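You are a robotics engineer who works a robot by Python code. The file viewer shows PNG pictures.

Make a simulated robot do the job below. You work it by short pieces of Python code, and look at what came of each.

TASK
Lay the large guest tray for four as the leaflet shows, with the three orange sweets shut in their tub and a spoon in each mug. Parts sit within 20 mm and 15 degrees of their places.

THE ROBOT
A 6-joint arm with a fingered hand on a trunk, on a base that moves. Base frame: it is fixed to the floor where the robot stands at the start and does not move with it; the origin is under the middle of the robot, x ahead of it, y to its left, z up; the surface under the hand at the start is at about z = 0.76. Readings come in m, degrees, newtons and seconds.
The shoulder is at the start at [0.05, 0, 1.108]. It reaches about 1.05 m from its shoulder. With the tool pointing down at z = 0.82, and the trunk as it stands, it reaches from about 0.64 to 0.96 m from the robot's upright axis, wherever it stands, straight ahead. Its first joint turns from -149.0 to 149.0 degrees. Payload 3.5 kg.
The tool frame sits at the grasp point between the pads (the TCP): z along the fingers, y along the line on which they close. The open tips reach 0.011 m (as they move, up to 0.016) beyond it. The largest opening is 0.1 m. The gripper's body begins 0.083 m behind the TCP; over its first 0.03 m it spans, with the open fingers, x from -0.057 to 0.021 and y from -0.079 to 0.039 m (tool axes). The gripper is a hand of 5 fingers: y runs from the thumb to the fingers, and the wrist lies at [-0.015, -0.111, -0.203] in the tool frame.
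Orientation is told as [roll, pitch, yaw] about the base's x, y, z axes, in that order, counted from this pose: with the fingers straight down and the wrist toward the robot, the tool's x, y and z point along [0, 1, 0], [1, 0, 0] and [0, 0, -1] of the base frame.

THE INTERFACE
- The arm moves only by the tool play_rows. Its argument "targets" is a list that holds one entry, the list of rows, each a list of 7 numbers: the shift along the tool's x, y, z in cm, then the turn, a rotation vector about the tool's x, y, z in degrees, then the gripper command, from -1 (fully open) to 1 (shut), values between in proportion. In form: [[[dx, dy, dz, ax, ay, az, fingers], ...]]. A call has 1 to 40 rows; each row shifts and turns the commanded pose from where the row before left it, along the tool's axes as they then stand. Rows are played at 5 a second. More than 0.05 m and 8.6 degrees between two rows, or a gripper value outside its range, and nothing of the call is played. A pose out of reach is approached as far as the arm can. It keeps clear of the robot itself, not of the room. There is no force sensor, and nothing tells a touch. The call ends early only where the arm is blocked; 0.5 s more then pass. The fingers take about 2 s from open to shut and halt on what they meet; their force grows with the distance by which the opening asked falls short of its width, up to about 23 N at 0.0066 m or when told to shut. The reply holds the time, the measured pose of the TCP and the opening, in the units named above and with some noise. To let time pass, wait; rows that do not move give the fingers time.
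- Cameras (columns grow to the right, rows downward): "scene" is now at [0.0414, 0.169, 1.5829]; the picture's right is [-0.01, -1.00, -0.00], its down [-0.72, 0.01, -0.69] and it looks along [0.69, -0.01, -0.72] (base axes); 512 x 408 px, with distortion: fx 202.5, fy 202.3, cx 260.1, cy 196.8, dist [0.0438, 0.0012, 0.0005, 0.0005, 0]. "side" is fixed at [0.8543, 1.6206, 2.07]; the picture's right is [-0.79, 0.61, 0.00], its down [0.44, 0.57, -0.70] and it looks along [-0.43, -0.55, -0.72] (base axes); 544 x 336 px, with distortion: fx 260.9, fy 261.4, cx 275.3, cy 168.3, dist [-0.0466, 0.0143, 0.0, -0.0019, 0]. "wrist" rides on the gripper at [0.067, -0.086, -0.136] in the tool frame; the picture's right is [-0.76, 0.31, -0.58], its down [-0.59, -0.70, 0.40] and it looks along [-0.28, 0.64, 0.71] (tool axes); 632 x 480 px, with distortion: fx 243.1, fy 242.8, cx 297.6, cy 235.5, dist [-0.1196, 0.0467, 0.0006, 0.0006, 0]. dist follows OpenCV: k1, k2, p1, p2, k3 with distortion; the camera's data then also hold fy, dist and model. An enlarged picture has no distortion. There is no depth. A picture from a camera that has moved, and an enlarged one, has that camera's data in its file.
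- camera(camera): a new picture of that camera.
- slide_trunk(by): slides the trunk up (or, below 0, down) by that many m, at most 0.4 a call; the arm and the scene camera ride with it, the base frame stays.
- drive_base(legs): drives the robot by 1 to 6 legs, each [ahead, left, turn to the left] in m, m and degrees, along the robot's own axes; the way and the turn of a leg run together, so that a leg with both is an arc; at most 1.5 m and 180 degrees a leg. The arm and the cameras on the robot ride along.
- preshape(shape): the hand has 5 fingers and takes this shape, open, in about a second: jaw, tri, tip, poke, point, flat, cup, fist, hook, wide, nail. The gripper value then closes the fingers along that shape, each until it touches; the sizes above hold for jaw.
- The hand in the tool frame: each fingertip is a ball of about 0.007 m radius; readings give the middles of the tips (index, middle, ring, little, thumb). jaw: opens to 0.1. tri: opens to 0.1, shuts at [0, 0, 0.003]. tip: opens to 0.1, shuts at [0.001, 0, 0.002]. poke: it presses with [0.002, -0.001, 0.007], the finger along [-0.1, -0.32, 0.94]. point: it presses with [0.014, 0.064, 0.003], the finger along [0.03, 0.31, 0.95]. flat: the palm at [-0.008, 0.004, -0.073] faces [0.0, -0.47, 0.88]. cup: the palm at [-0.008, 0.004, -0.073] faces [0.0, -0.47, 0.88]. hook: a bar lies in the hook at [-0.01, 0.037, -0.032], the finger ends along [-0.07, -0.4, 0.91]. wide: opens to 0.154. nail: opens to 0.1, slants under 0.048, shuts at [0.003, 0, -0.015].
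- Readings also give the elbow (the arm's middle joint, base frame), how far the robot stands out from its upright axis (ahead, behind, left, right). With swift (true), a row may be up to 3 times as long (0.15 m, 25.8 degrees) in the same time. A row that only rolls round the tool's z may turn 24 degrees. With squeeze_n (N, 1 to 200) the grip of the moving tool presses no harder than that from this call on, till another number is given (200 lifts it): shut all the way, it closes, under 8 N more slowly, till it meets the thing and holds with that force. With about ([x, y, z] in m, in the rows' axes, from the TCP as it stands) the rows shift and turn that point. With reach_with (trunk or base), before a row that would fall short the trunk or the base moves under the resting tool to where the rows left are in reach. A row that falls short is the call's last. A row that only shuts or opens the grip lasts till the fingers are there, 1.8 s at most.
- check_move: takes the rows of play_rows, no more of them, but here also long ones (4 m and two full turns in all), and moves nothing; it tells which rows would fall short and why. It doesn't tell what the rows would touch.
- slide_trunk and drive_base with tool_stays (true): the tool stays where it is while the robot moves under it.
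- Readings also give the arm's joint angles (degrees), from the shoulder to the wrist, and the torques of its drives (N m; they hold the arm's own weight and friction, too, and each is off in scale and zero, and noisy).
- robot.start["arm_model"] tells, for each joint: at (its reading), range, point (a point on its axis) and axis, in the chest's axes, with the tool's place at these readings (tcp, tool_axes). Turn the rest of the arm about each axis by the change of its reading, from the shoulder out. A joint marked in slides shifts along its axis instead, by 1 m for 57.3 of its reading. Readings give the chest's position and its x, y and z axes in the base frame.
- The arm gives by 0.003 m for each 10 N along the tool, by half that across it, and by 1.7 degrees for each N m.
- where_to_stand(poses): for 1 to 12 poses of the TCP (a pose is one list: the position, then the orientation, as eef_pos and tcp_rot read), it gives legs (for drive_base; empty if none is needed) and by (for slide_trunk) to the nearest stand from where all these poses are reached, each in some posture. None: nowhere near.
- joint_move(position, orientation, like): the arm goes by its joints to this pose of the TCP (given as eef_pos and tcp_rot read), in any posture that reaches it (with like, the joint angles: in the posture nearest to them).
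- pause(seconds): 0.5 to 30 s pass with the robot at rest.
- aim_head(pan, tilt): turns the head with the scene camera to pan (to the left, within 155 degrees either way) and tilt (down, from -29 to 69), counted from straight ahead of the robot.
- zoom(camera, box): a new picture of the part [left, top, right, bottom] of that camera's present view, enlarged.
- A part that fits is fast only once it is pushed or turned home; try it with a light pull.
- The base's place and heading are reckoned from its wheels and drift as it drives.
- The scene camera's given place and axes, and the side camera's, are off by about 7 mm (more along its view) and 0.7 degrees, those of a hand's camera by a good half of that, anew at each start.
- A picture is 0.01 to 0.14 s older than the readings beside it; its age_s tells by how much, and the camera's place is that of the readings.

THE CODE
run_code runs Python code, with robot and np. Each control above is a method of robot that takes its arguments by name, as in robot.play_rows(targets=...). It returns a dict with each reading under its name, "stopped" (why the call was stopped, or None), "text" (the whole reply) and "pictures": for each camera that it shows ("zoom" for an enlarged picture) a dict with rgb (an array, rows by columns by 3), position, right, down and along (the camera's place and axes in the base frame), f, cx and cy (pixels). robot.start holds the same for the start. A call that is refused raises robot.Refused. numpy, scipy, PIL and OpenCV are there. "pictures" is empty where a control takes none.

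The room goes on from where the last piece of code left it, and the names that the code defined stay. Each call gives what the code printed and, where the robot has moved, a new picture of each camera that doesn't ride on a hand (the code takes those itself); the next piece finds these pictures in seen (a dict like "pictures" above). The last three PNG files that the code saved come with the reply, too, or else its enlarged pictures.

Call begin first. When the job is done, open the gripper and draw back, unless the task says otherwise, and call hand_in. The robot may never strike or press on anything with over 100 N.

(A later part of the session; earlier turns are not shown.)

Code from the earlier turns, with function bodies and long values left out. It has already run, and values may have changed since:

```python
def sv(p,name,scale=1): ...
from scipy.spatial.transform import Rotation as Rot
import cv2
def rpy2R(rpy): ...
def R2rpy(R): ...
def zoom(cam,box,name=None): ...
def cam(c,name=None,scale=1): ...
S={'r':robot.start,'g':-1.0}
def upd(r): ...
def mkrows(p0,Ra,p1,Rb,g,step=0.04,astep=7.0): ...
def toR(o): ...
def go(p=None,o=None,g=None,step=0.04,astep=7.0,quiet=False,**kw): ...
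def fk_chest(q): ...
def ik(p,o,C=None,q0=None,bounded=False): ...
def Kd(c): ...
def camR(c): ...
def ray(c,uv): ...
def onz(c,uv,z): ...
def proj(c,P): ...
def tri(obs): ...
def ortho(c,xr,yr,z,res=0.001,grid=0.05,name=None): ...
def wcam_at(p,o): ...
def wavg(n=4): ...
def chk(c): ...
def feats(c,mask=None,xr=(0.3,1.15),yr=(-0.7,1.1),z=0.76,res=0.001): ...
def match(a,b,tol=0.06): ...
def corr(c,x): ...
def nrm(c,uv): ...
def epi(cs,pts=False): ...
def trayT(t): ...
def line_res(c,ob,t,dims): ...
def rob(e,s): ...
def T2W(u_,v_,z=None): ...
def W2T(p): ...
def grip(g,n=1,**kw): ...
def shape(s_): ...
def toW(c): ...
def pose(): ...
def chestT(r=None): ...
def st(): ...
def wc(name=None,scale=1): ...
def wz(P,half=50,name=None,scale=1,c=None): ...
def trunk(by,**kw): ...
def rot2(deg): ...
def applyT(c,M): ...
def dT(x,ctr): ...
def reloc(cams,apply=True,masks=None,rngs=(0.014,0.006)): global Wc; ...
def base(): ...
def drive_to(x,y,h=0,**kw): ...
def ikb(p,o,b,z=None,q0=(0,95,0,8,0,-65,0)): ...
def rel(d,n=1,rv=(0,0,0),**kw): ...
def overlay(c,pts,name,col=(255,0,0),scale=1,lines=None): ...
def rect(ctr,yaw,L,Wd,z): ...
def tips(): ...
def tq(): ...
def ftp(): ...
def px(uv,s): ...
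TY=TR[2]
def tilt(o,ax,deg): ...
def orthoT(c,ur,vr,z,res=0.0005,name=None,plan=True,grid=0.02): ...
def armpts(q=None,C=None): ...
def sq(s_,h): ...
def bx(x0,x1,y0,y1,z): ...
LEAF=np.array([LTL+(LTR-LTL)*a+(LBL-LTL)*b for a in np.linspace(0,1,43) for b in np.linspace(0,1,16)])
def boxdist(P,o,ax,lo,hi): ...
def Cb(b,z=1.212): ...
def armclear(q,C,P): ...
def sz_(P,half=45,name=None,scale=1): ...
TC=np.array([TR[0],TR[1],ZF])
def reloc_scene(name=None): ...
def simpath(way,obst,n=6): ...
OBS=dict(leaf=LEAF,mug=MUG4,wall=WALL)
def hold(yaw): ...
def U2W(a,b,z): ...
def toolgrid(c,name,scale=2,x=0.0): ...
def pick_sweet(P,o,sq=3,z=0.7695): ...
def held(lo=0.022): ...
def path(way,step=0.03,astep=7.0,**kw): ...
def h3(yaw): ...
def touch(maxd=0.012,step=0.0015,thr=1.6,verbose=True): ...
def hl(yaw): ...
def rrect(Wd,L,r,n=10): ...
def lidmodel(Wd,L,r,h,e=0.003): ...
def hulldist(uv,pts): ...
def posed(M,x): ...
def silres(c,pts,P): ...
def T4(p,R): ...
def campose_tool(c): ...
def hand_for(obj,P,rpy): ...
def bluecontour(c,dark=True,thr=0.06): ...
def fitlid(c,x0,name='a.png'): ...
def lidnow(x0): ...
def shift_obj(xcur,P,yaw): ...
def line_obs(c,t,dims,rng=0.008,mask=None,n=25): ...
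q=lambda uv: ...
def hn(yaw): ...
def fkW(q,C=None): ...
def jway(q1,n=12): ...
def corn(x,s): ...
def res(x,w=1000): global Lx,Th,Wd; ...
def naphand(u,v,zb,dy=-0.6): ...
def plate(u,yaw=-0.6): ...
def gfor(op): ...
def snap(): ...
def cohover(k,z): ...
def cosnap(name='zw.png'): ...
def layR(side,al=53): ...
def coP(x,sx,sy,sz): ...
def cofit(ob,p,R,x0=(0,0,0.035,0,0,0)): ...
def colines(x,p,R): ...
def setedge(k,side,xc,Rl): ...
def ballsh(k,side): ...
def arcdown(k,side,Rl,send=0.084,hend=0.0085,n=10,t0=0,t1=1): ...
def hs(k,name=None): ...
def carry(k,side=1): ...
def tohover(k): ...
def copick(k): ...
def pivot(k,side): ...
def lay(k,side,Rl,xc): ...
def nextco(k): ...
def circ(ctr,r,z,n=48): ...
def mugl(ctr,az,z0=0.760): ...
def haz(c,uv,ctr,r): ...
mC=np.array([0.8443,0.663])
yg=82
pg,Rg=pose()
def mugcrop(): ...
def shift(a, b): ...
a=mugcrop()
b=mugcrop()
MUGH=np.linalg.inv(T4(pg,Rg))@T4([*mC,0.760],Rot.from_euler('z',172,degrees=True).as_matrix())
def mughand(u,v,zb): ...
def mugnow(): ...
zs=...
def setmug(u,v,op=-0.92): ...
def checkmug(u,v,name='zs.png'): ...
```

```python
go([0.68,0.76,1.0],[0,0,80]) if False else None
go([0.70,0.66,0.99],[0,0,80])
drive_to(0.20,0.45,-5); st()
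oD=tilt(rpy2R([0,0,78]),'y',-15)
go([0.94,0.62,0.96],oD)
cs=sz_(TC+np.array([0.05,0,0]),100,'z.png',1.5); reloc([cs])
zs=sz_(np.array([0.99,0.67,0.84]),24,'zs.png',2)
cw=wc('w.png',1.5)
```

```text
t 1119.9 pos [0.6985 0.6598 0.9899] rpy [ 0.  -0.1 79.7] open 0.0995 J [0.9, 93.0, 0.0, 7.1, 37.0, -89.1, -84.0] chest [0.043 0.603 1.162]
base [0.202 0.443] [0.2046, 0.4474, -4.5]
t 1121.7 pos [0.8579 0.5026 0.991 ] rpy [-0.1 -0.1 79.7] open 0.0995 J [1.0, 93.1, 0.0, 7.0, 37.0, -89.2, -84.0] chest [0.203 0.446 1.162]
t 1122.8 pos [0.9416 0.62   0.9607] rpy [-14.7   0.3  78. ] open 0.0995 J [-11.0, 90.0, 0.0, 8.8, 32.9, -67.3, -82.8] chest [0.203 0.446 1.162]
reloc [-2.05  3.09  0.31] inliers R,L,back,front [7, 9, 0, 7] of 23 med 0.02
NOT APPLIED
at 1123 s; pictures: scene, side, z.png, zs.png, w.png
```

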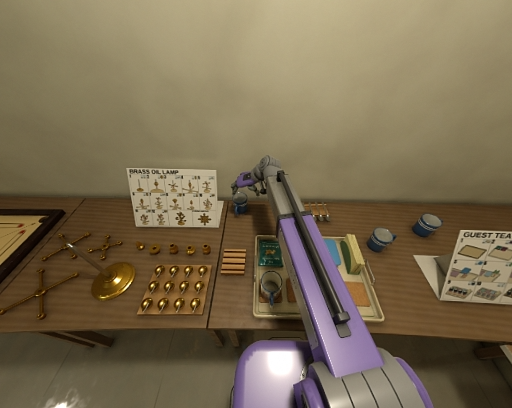

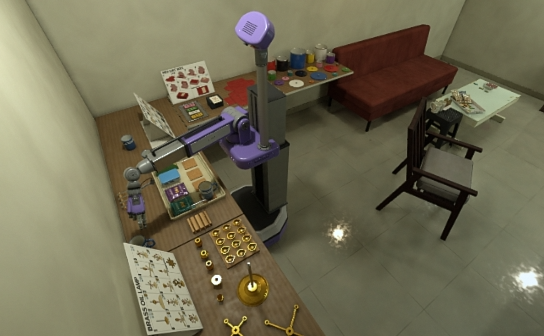

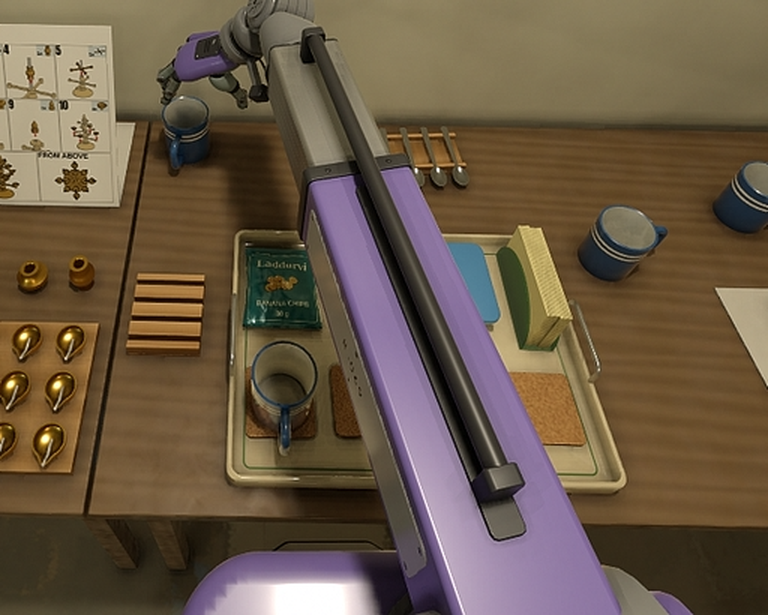

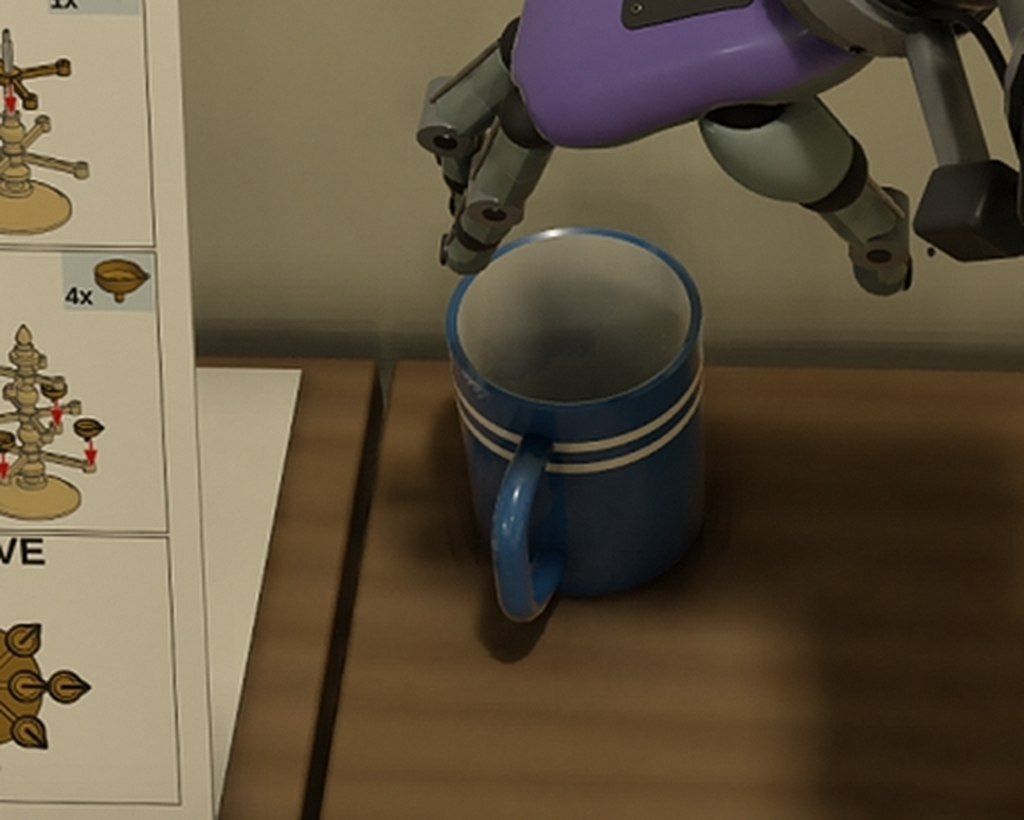

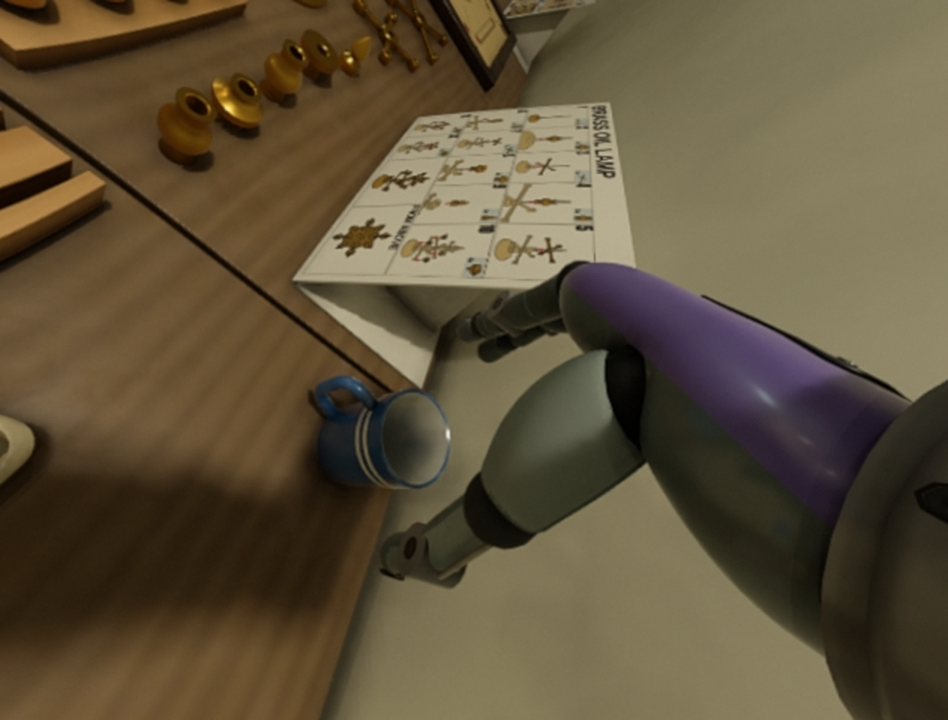

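```python
from scipy.ndimage import map_coordinates, gaussian_filter
def rimfit(c,ctr,z=0.8545,rng=0.016):
    im=c['rgb'].astype(np.float32); bl=gaussian_filter((im[...,2]-im[...,0])/(im.sum(2)+30),1.0)
    def samp(P):
        uv=np.nan_to_num(proj(c,P),nan=-1); return map_coordinates(bl,[uv[:,1],uv[:,0]],order=1,cval=0)
    best=np.array(ctr[:2],float)
    for r_,s_ in ((rng,0.002),(0.002,0.0004)):
        g=np.arange(-r_,r_+1e-9,s_); sc=[(np.mean(np.clip(samp(circ(best+[a,b],0.0378,z))-samp(circ(best+[a,b],0.0350,z)),-0.1,0.12)),a,b) for a in g for b in g]
        s,a,b=max(sc); best=best+[a,b]
    return best.round(4),round(float(s),3)
zw=wz(np.array([0.99,0.655,0.84]),50)
print(rimfit(zs,(1.0,0.655)),rimfit(zw,(1.0,0.655)))
mD=rimfit(zw,(1.0,0.655))[0]; mDh=rimfit(zs,(1.0,0.655))[0]
print(haz(zs,px((510,550),2),mDh,0.076),haz(zs,px((536,447),2),mDh,0.043))
overlay(zs,[],'zs.png',scale=1.6,lines=mugl(mDh,160)); overlay(zw,[],'zw.png',scale=1.4,lines=mugl(mD,160));
print('table back',onz(zs,px((400,362),2),0.76),onz(zs,px((700,366),2),0.76),'leaf base',onz(zs,px((216,818),2),0.761),onz(zs,px((301,369),2),0.761))
```

```text
(array([1.0152, 0.6514]), 0.11) (array([1.0176, 0.6522]), 0.117)
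[(163.4, 0.83)] [(162.2, 0.841)]
table back [1.0887 0.7172 0.76  ] [1.0799 0.6136 0.76  ] leaf base [0.8992 0.7681 0.761 ] [1.0867 0.751  0.761 ]
at 1123 s; pictures: zs.png, zw.png
```

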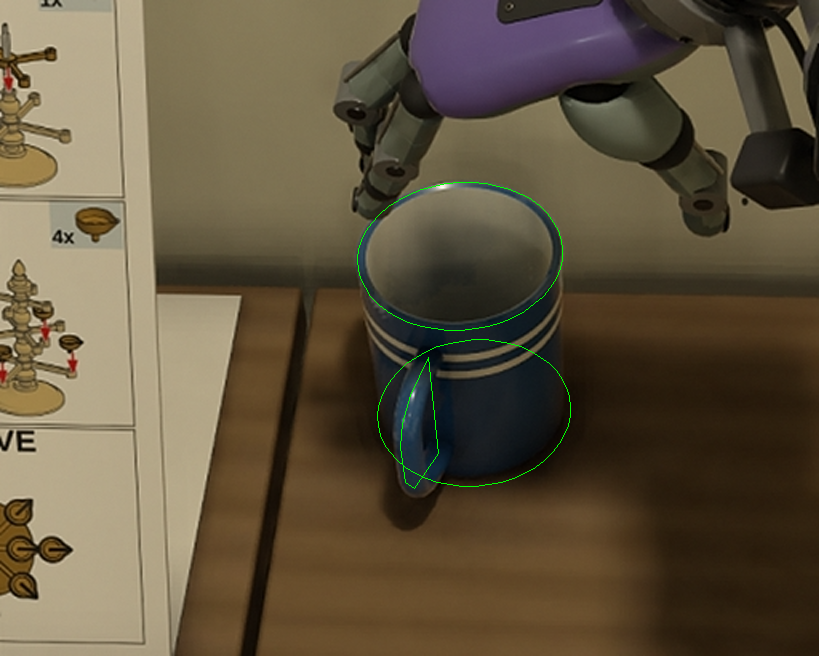

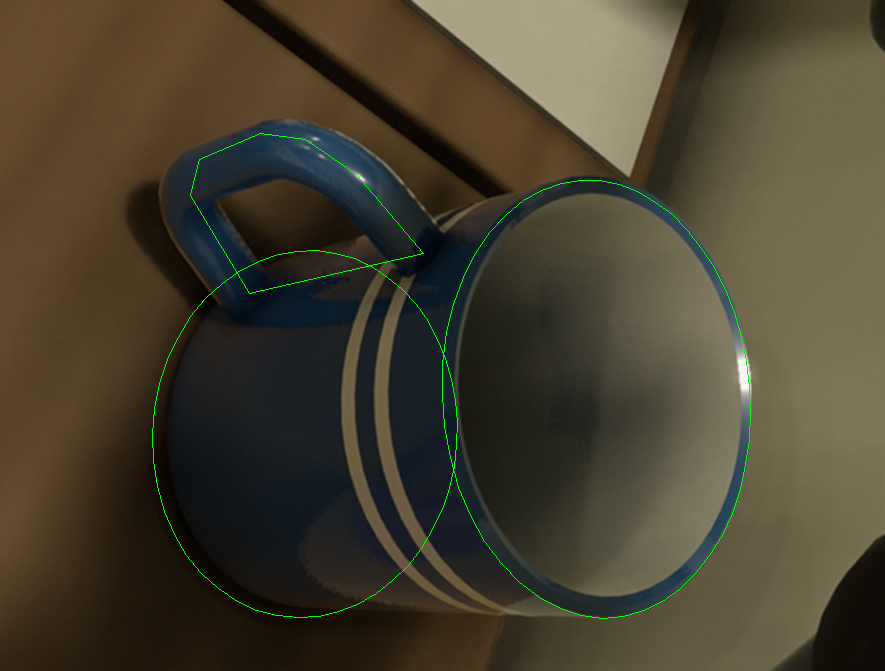

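```python
def grabmug(m,az,o,zg=0.837,sq=16):
    global MUGH,A0
    go([*m,0.885],o,step=0.015); go([*m,zg],o,step=0.008); print(S['r']['joint torques'])
    grip(1,1,squeeze_n=sq); grip(1,3); print(S['r']['opening'],S['r']['fingertips'],S['r']['joint torques'])
    pg,Rg=pose(); MUGH=np.linalg.inv(T4(pg,Rg))@T4([*m,0.760],Rot.from_euler('z',az,degrees=True).as_matrix())
    rel([0,0,0.012],3); A0=mugcrop(); upd(robot.pause(seconds=3)); print('creep',shift(A0,mugcrop())); st(); print(S['r']['fingertips'],S['r']['joint torques'])
    showmug()
def showmug(extra=[]):
    m,az=mugnow(); zs=sz_(m+[0,0,0.04],24); overlay(zs,[],'zs.png',scale=1.6,lines=mugl(m,az,m[2])+extra)
    cw=wc(); overlay(cw,[],'w.png',scale=1.5,lines=mugl(m,az,m[2])+extra); return zs,cw
mD=np.array([1.0168,0.652]); oD=tilt(rpy2R([0,0,72.5]),'y',-15)
if simpath([([*mD,0.93],oD),([*mD,0.837],oD)],OBS):
    go([*mD,0.93],oD,step=0.02); grabmug(mD,162.5,oD)
```

```text
path ok True end q [-13.4  80.    0.   13.4  33.2 -54.2 -81.7] {'leaf': 0.579, 'mug': 0.722, 'wall': -0.008}
t 1124.3 pos [1.0156 0.6521 0.9297] rpy [-15.2  -0.2  72.4] open 0.0995 J [-13.4, 87.4, 0.0, 12.7, 30.8, -60.2, -77.2] chest [0.203 0.446 1.162]
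t 1125.7 pos [1.0166 0.6528 0.8838] rpy [-14.8  -0.1  72.5] open 0.0995 J [-13.4, 83.8, 0.0, 13.1, 31.9, -57.6, -79.2] chest [0.204 0.446 1.162]
t 1127.9 pos [1.0177 0.6516 0.8383] rpy [-15.   -0.1  72.5] open 0.0995 J [-13.4, 80.1, 0.0, 13.5, 33.3, -54.3, -81.7] chest [0.204 0.446 1.162]
[0.19, 14.9, 0.29, -6.02, 0.77, 0.51, -0.08]
0.0726 [[0.0089, 0.0494, 0.0018], [-0.0089, 0.042, 0.0037], [-0.0229, -0.0198, -0.0553], [-0.0312, -0.0167, -0.0621], [-0.0004, -0.0436, 0.0027]] [1.0, 13.06, 0.37, -6.05, 0.42, 0.53, -0.11]
creep [-0.03 -0.32]
t 1135.0 pos [1.0177 0.6502 0.8511] rpy [-15.   -0.1  72.5] open 0.0718 J [-13.3, 81.1, 0.0, 13.3, 32.9, -55.1, -81.1] chest [0.204 0.446 1.162]
[[0.009, 0.0479, 0.0018], [-0.0097, 0.0403, 0.0048], [-0.0232, -0.0192, -0.0564], [-0.0315, -0.0175, -0.0622], [0.0001, -0.0445, 0.0033]] [0.16, 16.12, 0.38, -6.0, 1.02, 0.83, -0.08]
at 1135 s; pictures: scene, side, zs.png, w.png
```

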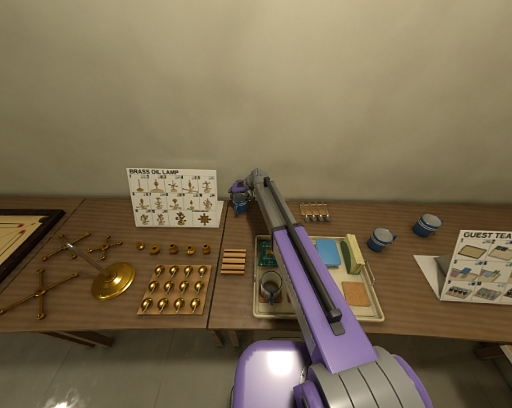

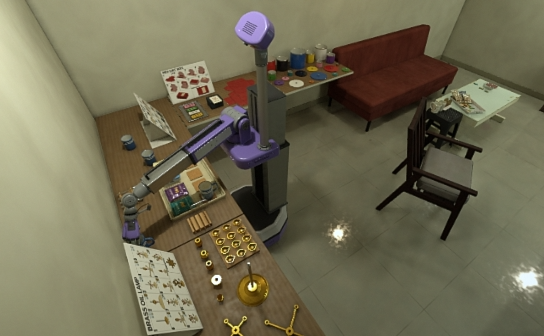

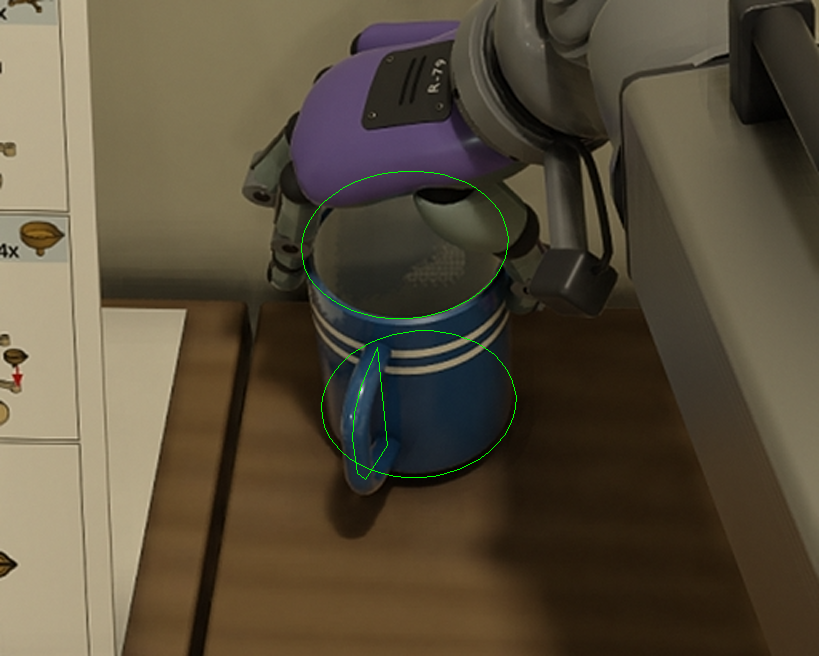

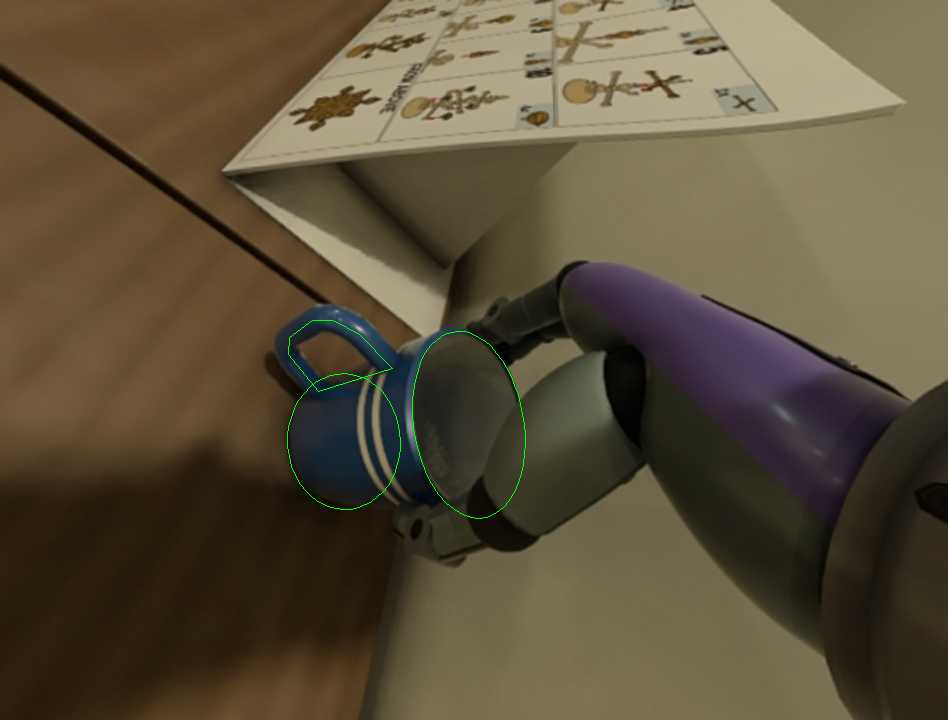

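```python
p,R=pose(); p1,R1=mughand(-0.08,0.29,0.80); p2,_=mughand(-0.057,0.28,0.825)
way=[(p+[-0.05,-0.02,0.012],R,0.015),(p1,R1,0.02),(p2,R1,0.02)]
if simpath([w[:2] for w in way],OBS): path(way)
print('creep',shift(A0,mugcrop()))
drive_to(-0.04,0.466,-5); st(); print('creep',shift(A0,mugcrop()),np.round(W2T(mugnow()[0]),3))
cs=sz_(TC+np.array([0.05,0,0]),80,'z.png',1.5); cw=wc(); reloc([cs,cw])
p1,R1=mughand(-0.057,-0.0735,0.825); p2,_=mughand(-0.057,-0.0735,0.785)
way=[(p1,R1,0.015),(p2,R1,0.01)]
if simpath([w[:2] for w in way],OBS): path(way)
print('creep',shift(A0,mugcrop()))
zs,cw=showmug([rect(T2W(-0.057,-0.073,0),TY,0.09,0.09,0.773)])
```

```text
path ok True end q [  10.7   84.8    0.     8.4   39.7  -80.1 -110.2] {'leaf': 0.424, 'mug': 0.505, 'wall': 0.002}
t 1139.7 pos [0.9035 0.3947 0.9038] rpy [-15.1   0.1  84.9] open 0.0719 J [10.4, 84.7, 0.0, 8.3, 39.6, -79.5, -110.1] chest [0.204 0.446 1.161]
creep [ 0.9  -0.37]
base [-0.047  0.467] [-0.0446, 0.4743, -4.7]
t 1141.6 pos [0.658  0.417  0.9019] rpy [-15.2   0.   84.8] open 0.0719 J [10.4, 84.7, 0.0, 8.3, 39.7, -79.5, -110.1] chest [-0.042  0.468  1.162]
creep [ 0.88 -0.25] [-0.06   0.033  0.055]
reloc [0.97 3.4  0.27] inliers R,L,back,front [0, 12, 5, 32] of 49 med 0.33
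path ok True end q [  13.    79.4    0.     2.7   40.4  -77.3 -115.4] {'leaf': 0.403, 'mug': 0.553, 'wall': 0.354}
t 1144.4 pos [0.5521 0.4232 0.8657] rpy [-14.9   0.   85.1] open 0.0719 J [12.9, 79.6, 0.0, 2.7, 40.3, -77.5, -115.2] chest [-0.042  0.468  1.162]
creep [ 3.49 -1.59]
at 1144 s; pictures: scene, side, z.png, zs.png, w.png
```

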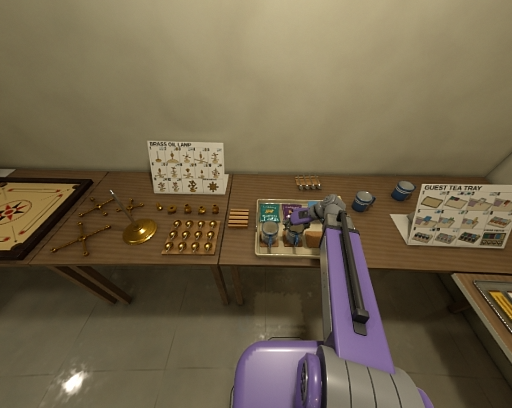

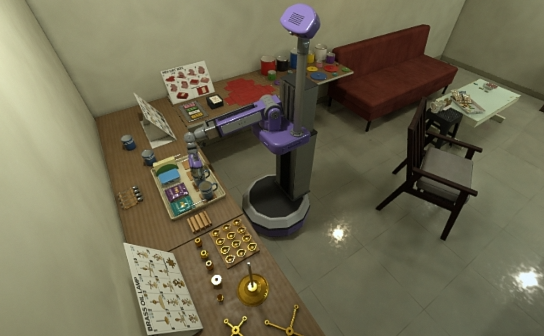

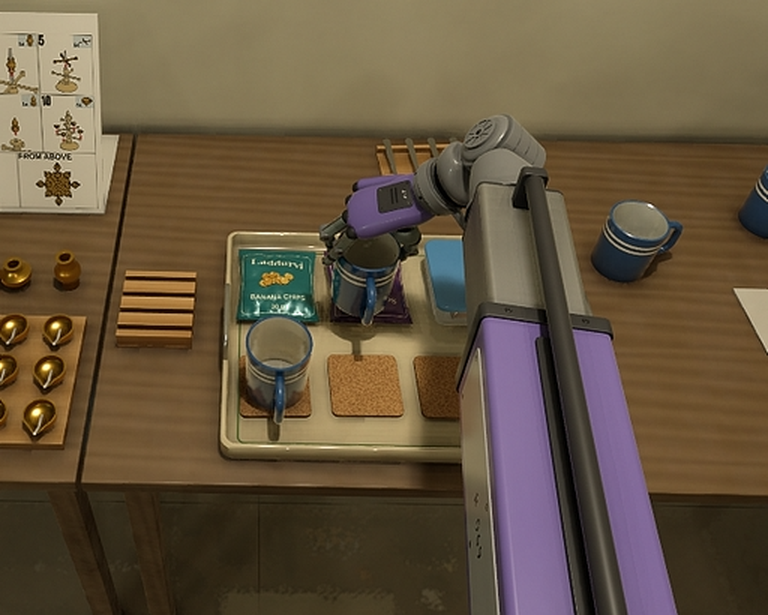

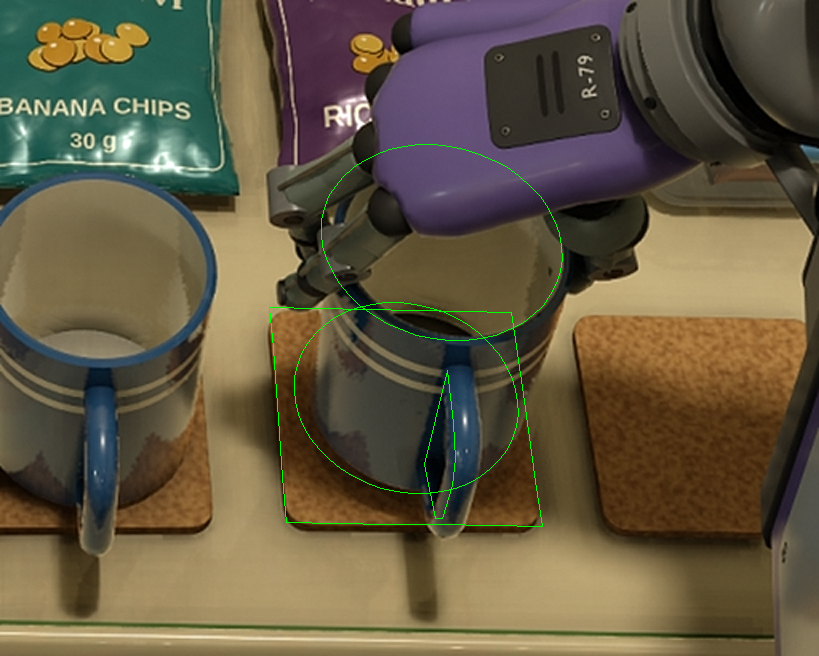

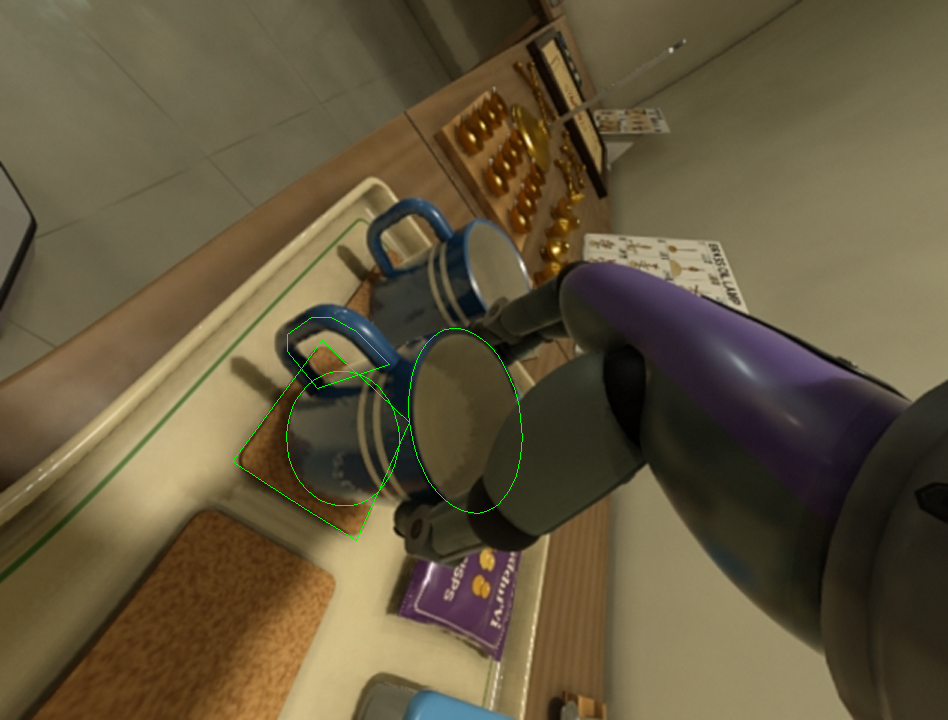

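```python
setmug(-0.0585,-0.0735,-0.88)
checkmug(-0.056,-0.074)
```

```text
t 1145.2 pos [0.5517 0.4242 0.8583] rpy [-14.9   0.1  85.1] open 0.0719 J [12.9, 78.8, 0.0, 2.8, 40.4, -76.7, -115.7] chest [-0.042  0.468  1.162]
  cmd 0.8568 meas 0.8570 dtq 0.00 tq6 -0.04
  cmd 0.8553 meas 0.8554 dtq -0.66 tq6 -0.14
  cmd 0.8538 meas 0.8547 dtq -1.00 tq6 -0.06
  cmd 0.8523 meas 0.8521 dtq 0.19 tq6 0.05
  cmd 0.8508 meas 0.8524 dtq -0.31 tq6 0.05
  cmd 0.8493 meas 0.8511 dtq -1.32 tq6 0.08
touch True [-0.0571 -0.0734  0.0045] 175.0725430375897
0.0962
at 1153 s; pictures: scene, side, zs.png, zw.png
```

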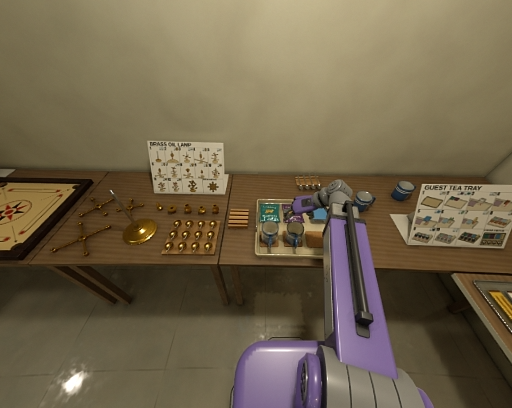

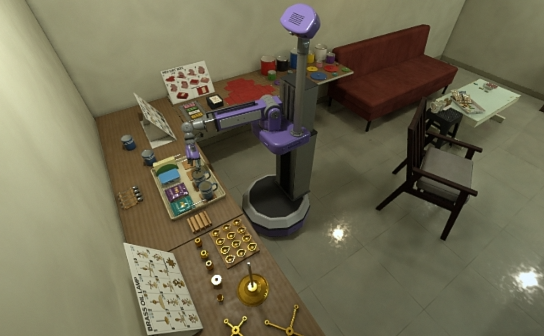

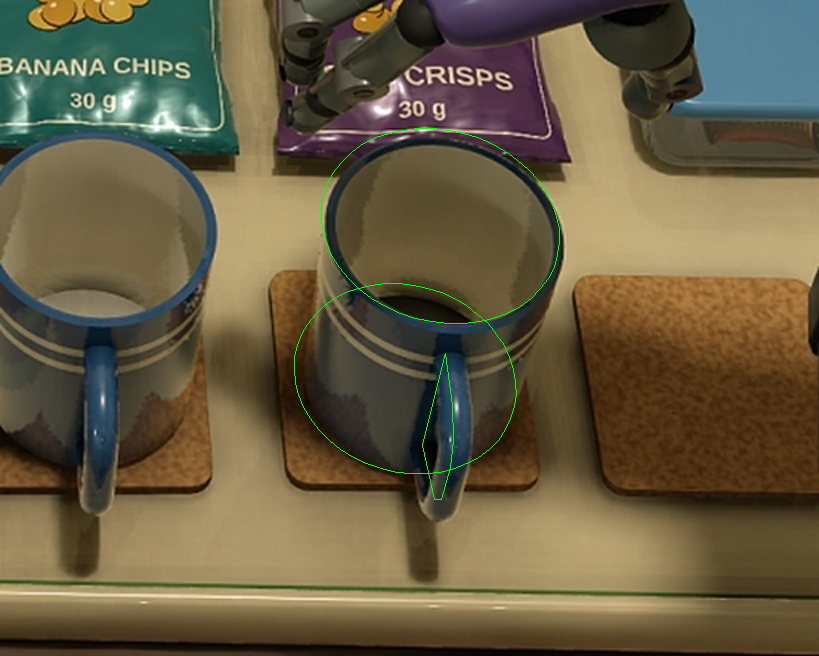

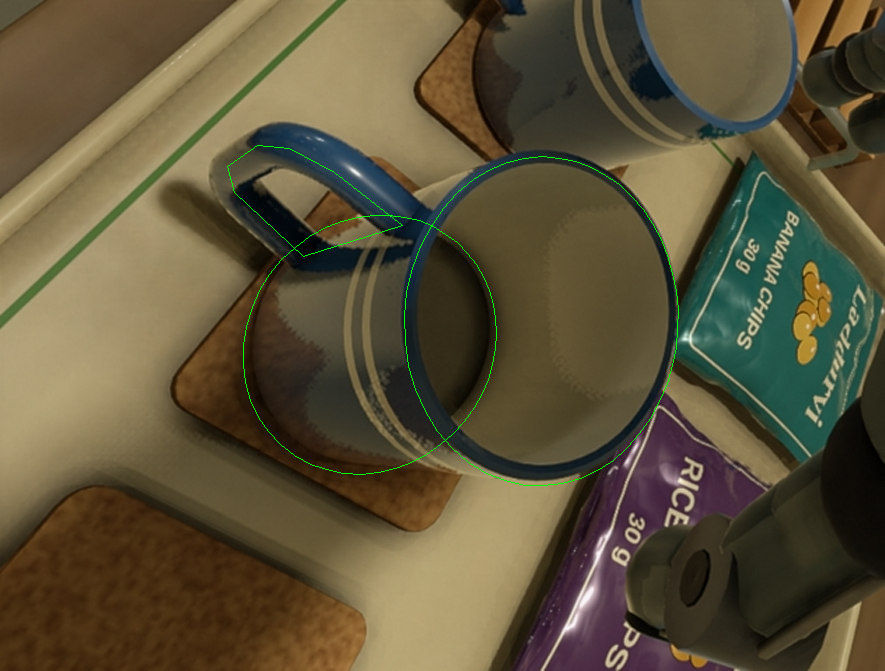

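```python
go([0.62,0.33,1.0],[0,0,40])
shape('tri')
go([0.64,0.28,1.0],[0,0,TY])
drive_to(-0.02,0.34,-5); st()
cs=sz_(TC+np.array([0.05,0,0]),80,'z.png',1.5); cw=wc(); reloc([cs,cw])
way=[([0.74,0.03,0.95],[0,0,TY])]
if simpath(way,{'leaf':LEAF}): path(way)
cw=wc('w.png',1.5)
zw=wz(np.array([0.73,0.0,0.84]),70,'zw.png',1.4)
```

```text
t 1155.0 pos [0.6201 0.3293 0.9972] rpy [ 0.4 -0.1 39.7] open 0.0962 J [18.4, 93.8, 0.0, 5.8, 33.3, -77.0, -64.6] chest [-0.041  0.468  1.161]
t 1157.7 pos [0.6399 0.2792 1.001 ] rpy [ 0.1 -0.3 -5.1] open 0.1004 J [16.3, 94.3, 0.0, 4.3, 10.7, -58.5, -17.7] chest [-0.041  0.468  1.161]
base [-0.014  0.34 ] [-0.0142, 0.3459, -4.9]
t 1159.3 pos [0.6666 0.1482 1.0001] rpy [-0.4 -0.1 -5.1] open 0.1004 J [16.3, 94.3, 0.0, 4.3, 10.4, -58.5, -17.9] chest [-0.016  0.339  1.162]
reloc [0.96 2.38 0.09] inliers R,L,back,front [25, 5, 17, 40] of 90 med 0.13
path ok True end q [ 23.9  89.2   0.   10.9  16.4 -55.6 -28. ] {'leaf': 0.119}
t 1160.7 pos [0.7388 0.0319 0.9493] rpy [-0.   0.2 -4.8] open 0.1004 J [23.9, 89.3, 0.0, 10.8, 16.4, -55.7, -28.2] chest [-0.015  0.34   1.162]
at 1161 s; pictures: scene, side, z.png, w.png, zw.png
```

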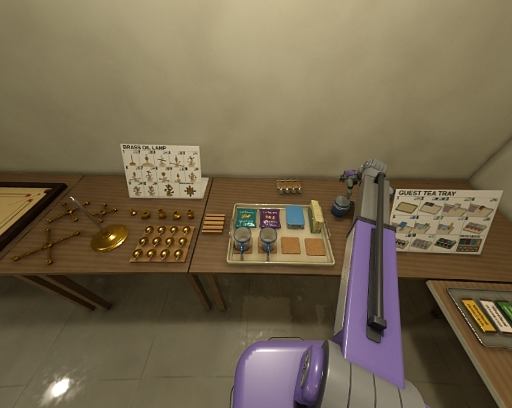

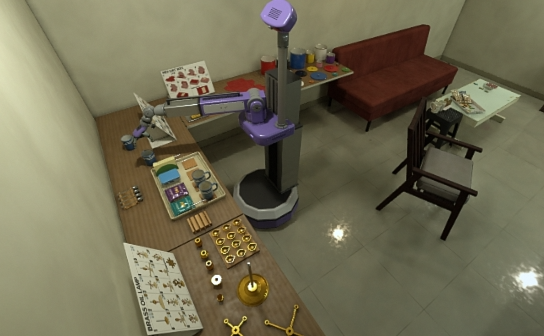

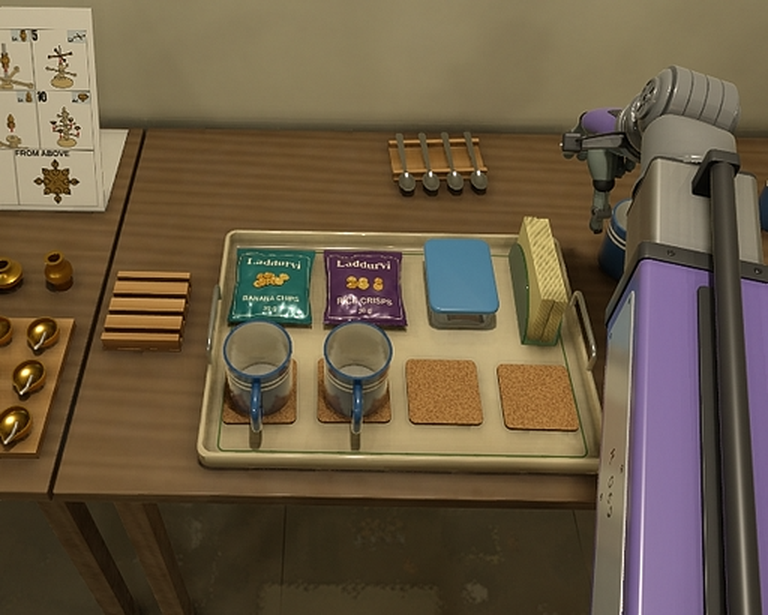

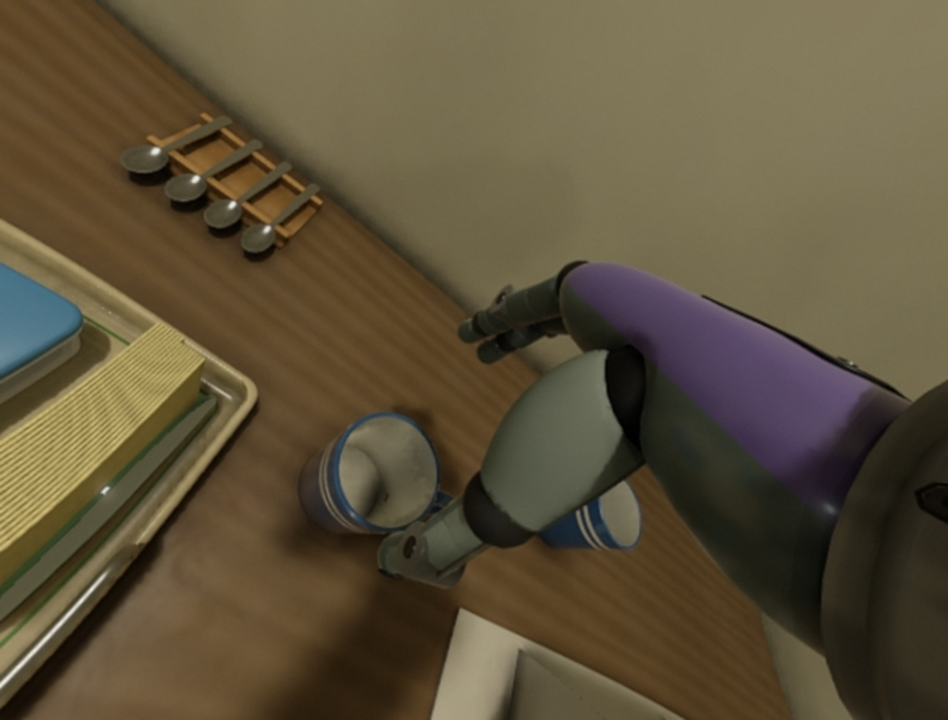

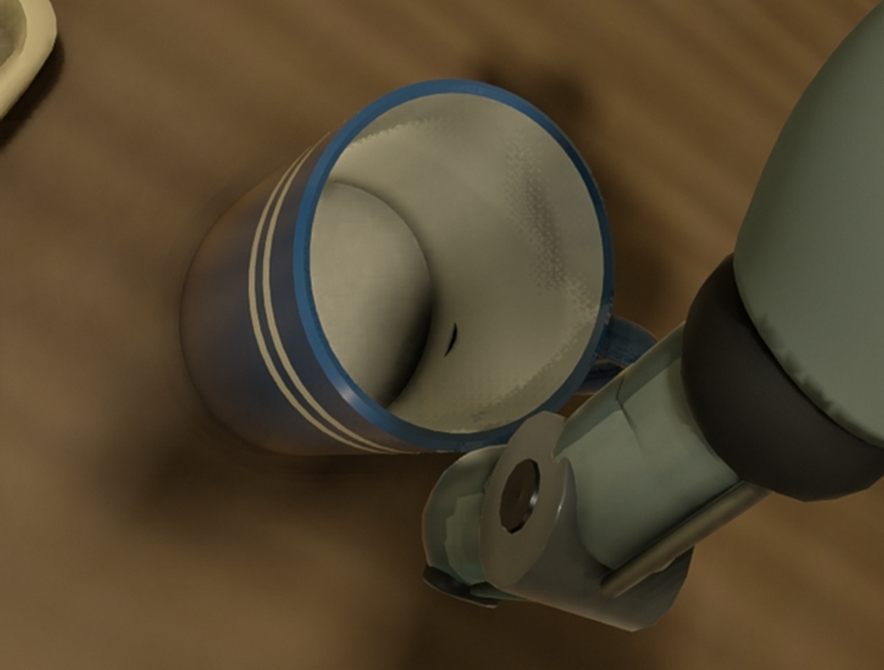

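```python
mA,sc=rimfit(zw,(0.74,0.01),rng=0.02); print(mA,sc)
way=[([0.81,0.0,0.96],[0,0,TY])]
if simpath(way,{'leaf':LEAF}): path(way)
zw=wz(np.array([mA[0],mA[1]-0.015,0.84]),75); mA2,sc=rimfit(zw,mA); print(mA2,sc)
overlay(zw,[],'zw.png',scale=1.5,lines=mugl(mA2,-85))
ortho(zw,(0.68,0.80),(-0.09,0.06),0.836,0.0003,0.01,'o.png');
```

```text
[0.7408 0.0088] 0.119
path ok True end q [ 23.5  90.1   0.   15.3  16.  -56.2 -27.2] {'leaf': 0.115}
t 1161.8 pos [ 0.8095 -0.0029  0.9613] rpy [ 0.1 -0.1 -5. ] open 0.1004 J [23.6, 90.1, 0.0, 15.3, 16.1, -56.2, -27.4] chest [-0.015  0.34   1.162]
[0.74   0.0088] 0.12
at 1162 s; pictures: scene, side, zw.png, o.png
```

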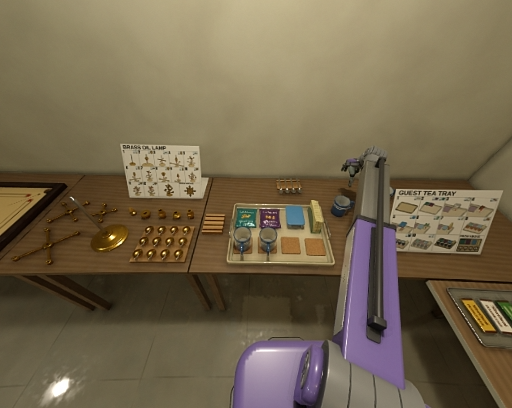

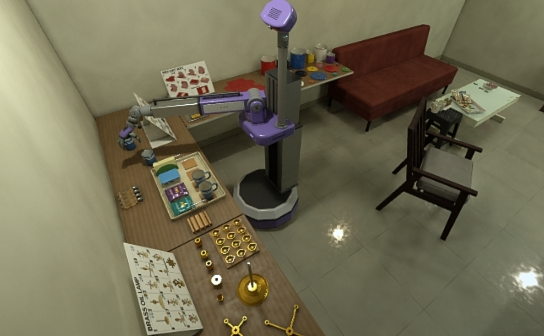

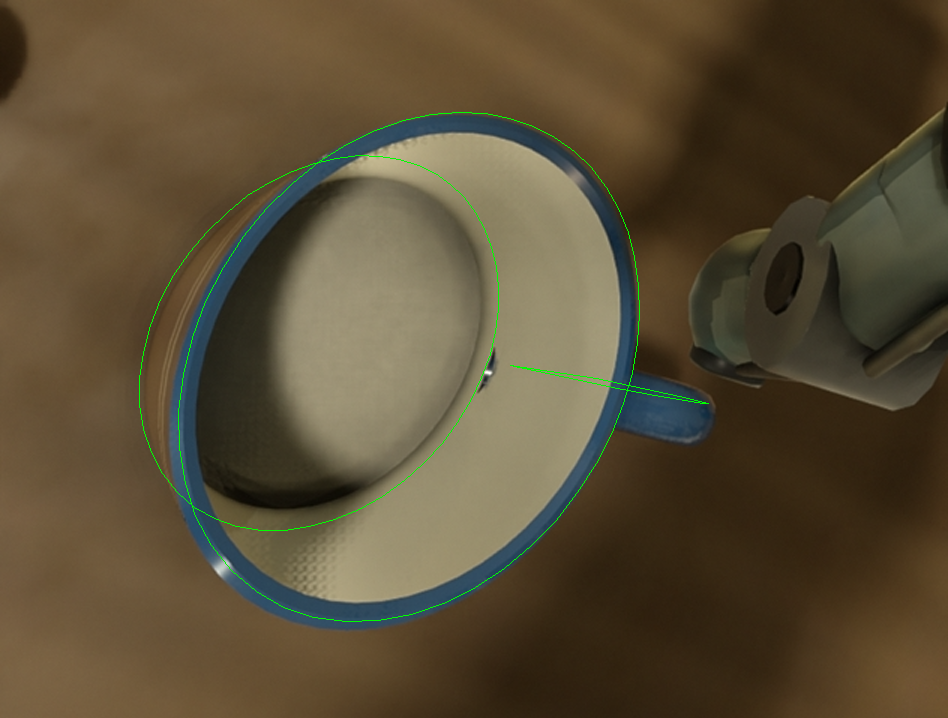

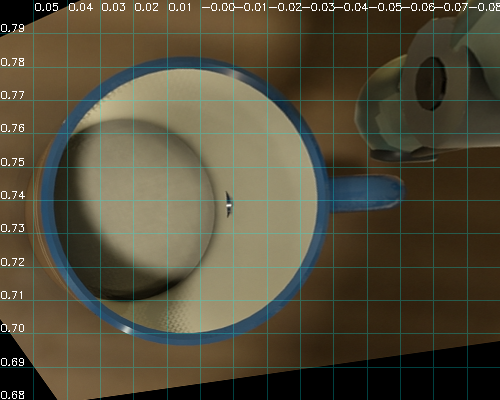

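```python
mA=np.array([0.7403,0.009]); oA_=rpy2R([0,0,2])
if simpath([([*mA,0.93],oA_),([*mA,0.837],oA_)],{'leaf':LEAF}):
    go([*mA,0.93],oA_,step=0.02); grabmug(mA,-88,oA_)
```

```text
path ok True end q [ 26.4  80.    0.   12.6  24.7 -50.2 -43.1] {'leaf': 0.071}
t 1163.1 pos [0.741  0.0113 0.9269] rpy [-0.1 -0.4  2. ] open 0.1004 J [26.3, 87.4, 0.0, 11.9, 22.7, -56.5, -39.5] chest [-0.015  0.34   1.162]
t 1164.1 pos [0.7401 0.0069 0.8859] rpy [0.  0.2 2. ] open 0.1004 J [26.5, 84.1, 0.0, 12.2, 23.3, -54.1, -41.0] chest [-0.015  0.34   1.162]
t 1166.0 pos [0.741  0.0115 0.8377] rpy [0.  0.2 2. ] open 0.1004 J [26.2, 80.1, 0.0, 12.6, 24.3, -50.3, -42.7] chest [-0.015  0.34   1.162]
[0.62, 13.82, 0.6, -6.09, 0.64, 0.98, -0.15]
0.0758 [[0.0086, 0.0501, 0.0016], [-0.0087, 0.0427, 0.0036], [-0.0222, -0.0202, -0.0551], [-0.0318, -0.0172, -0.0616], [0.0005, -0.0432, 0.0024]] [0.38, 13.82, 0.33, -6.79, 0.63, 0.67, -0.12]
creep [ 0.19 -0.05]
t 1173.1 pos [0.7414 0.0106 0.8503] rpy [0.  0.2 2. ] open 0.0752 J [26.3, 81.1, 0.0, 12.4, 24.0, -51.3, -42.2] chest [-0.015  0.34   1.162]
[[0.0086, 0.0501, 0.0016], [-0.0087, 0.0427, 0.0036], [-0.0231, -0.0191, -0.0554], [-0.0318, -0.0172, -0.0616], [0.0005, -0.0432, 0.0024]] [0.14, 15.88, 0.35, -6.63, 0.8, 1.18, -0.06]
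at 1173 s; pictures: scene, side, zs.png, w.png
```

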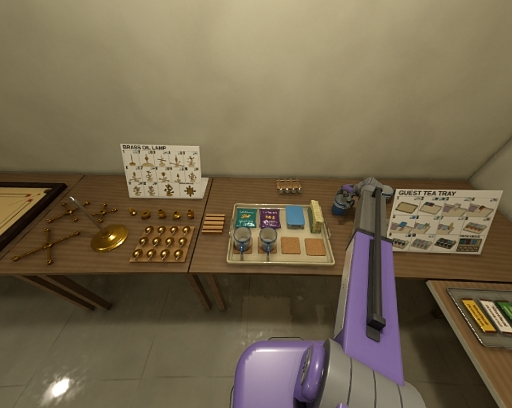

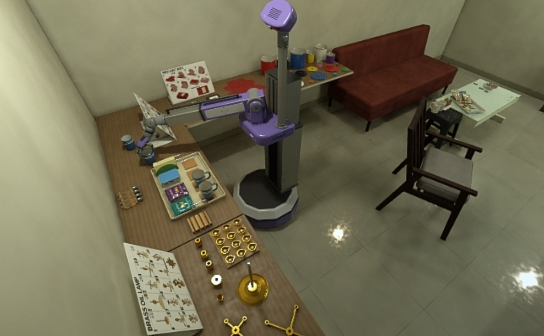

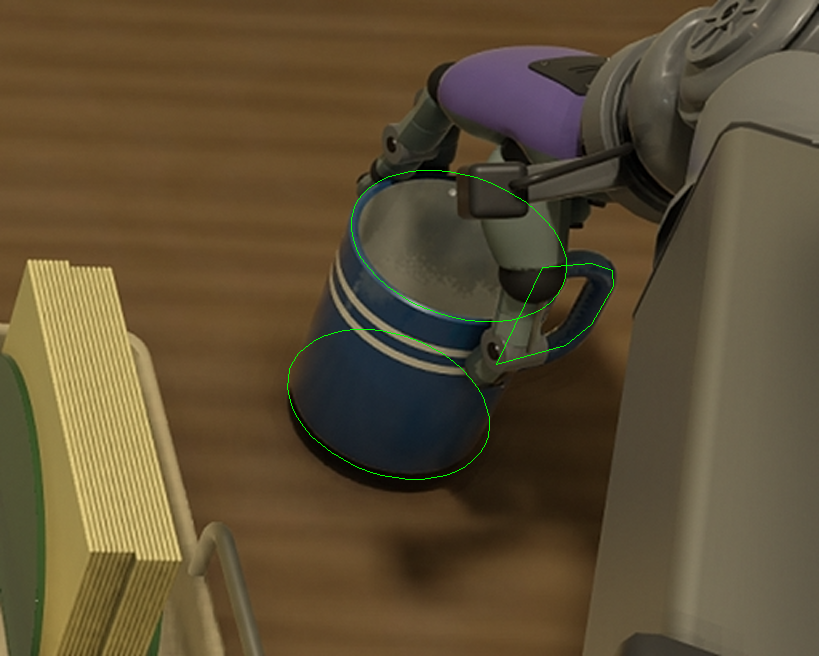

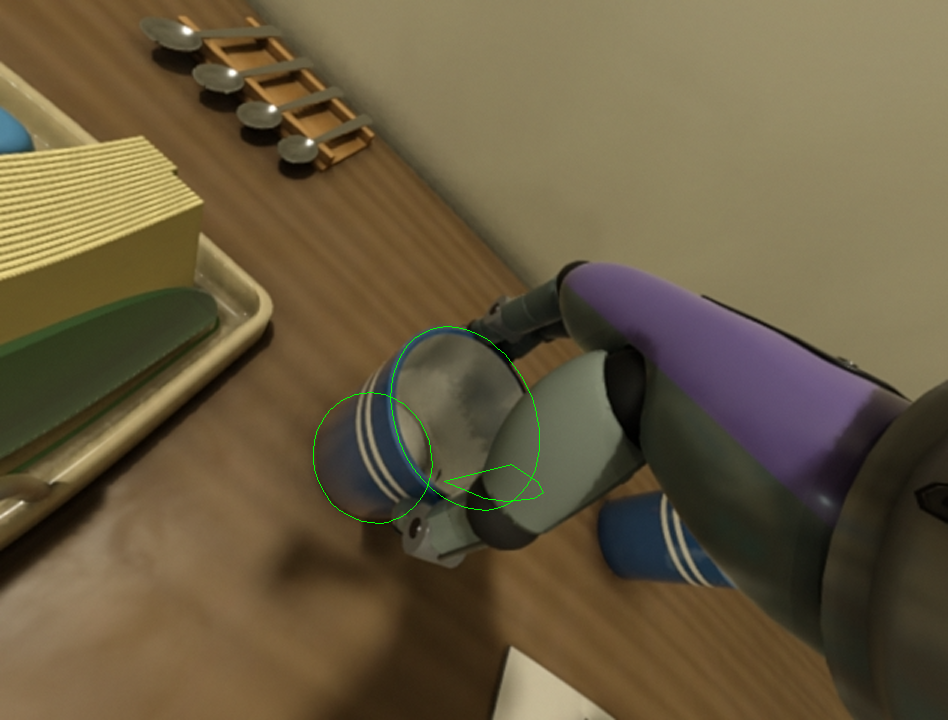

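```python
p,R=pose(); p1,R1=mughand(0.29,-0.08,0.838); p2,_=mughand(0.055,-0.0735,0.838); p3,_=mughand(0.055,-0.0735,0.785)
way=[([p[0],p[1],0.90],R,0.015),([0.64,0.03,0.915],[0,0,-50],0.02),(p1,R1,0.02),(p2,R1,0.02),(p3,R1,0.01)]
if simpath([w[:2] for w in way],{'leaf':LEAF}): path(way,astep=5)
print('creep',shift(A0,mugcrop()))
zs,cw=showmug([rect(T2W(0.055,-0.073,0),TY,0.09,0.09,0.773)])
```

```text
path ok True end q [-13.4  79.5   0.    2.3 -35.3 -90.1 107.9] {'leaf': 0.075}
t 1182.3 pos [0.5444 0.3138 0.8643] rpy [  0.1   0.4 -95.2] open 0.0686 J [-13.5, 79.6, 0.0, 2.3, -35.1, -90.3, 108.1] chest [-0.016  0.341  1.162]
creep [ 3.02 -1.72]
at 1182 s; pictures: scene, side, zs.png, w.png
```

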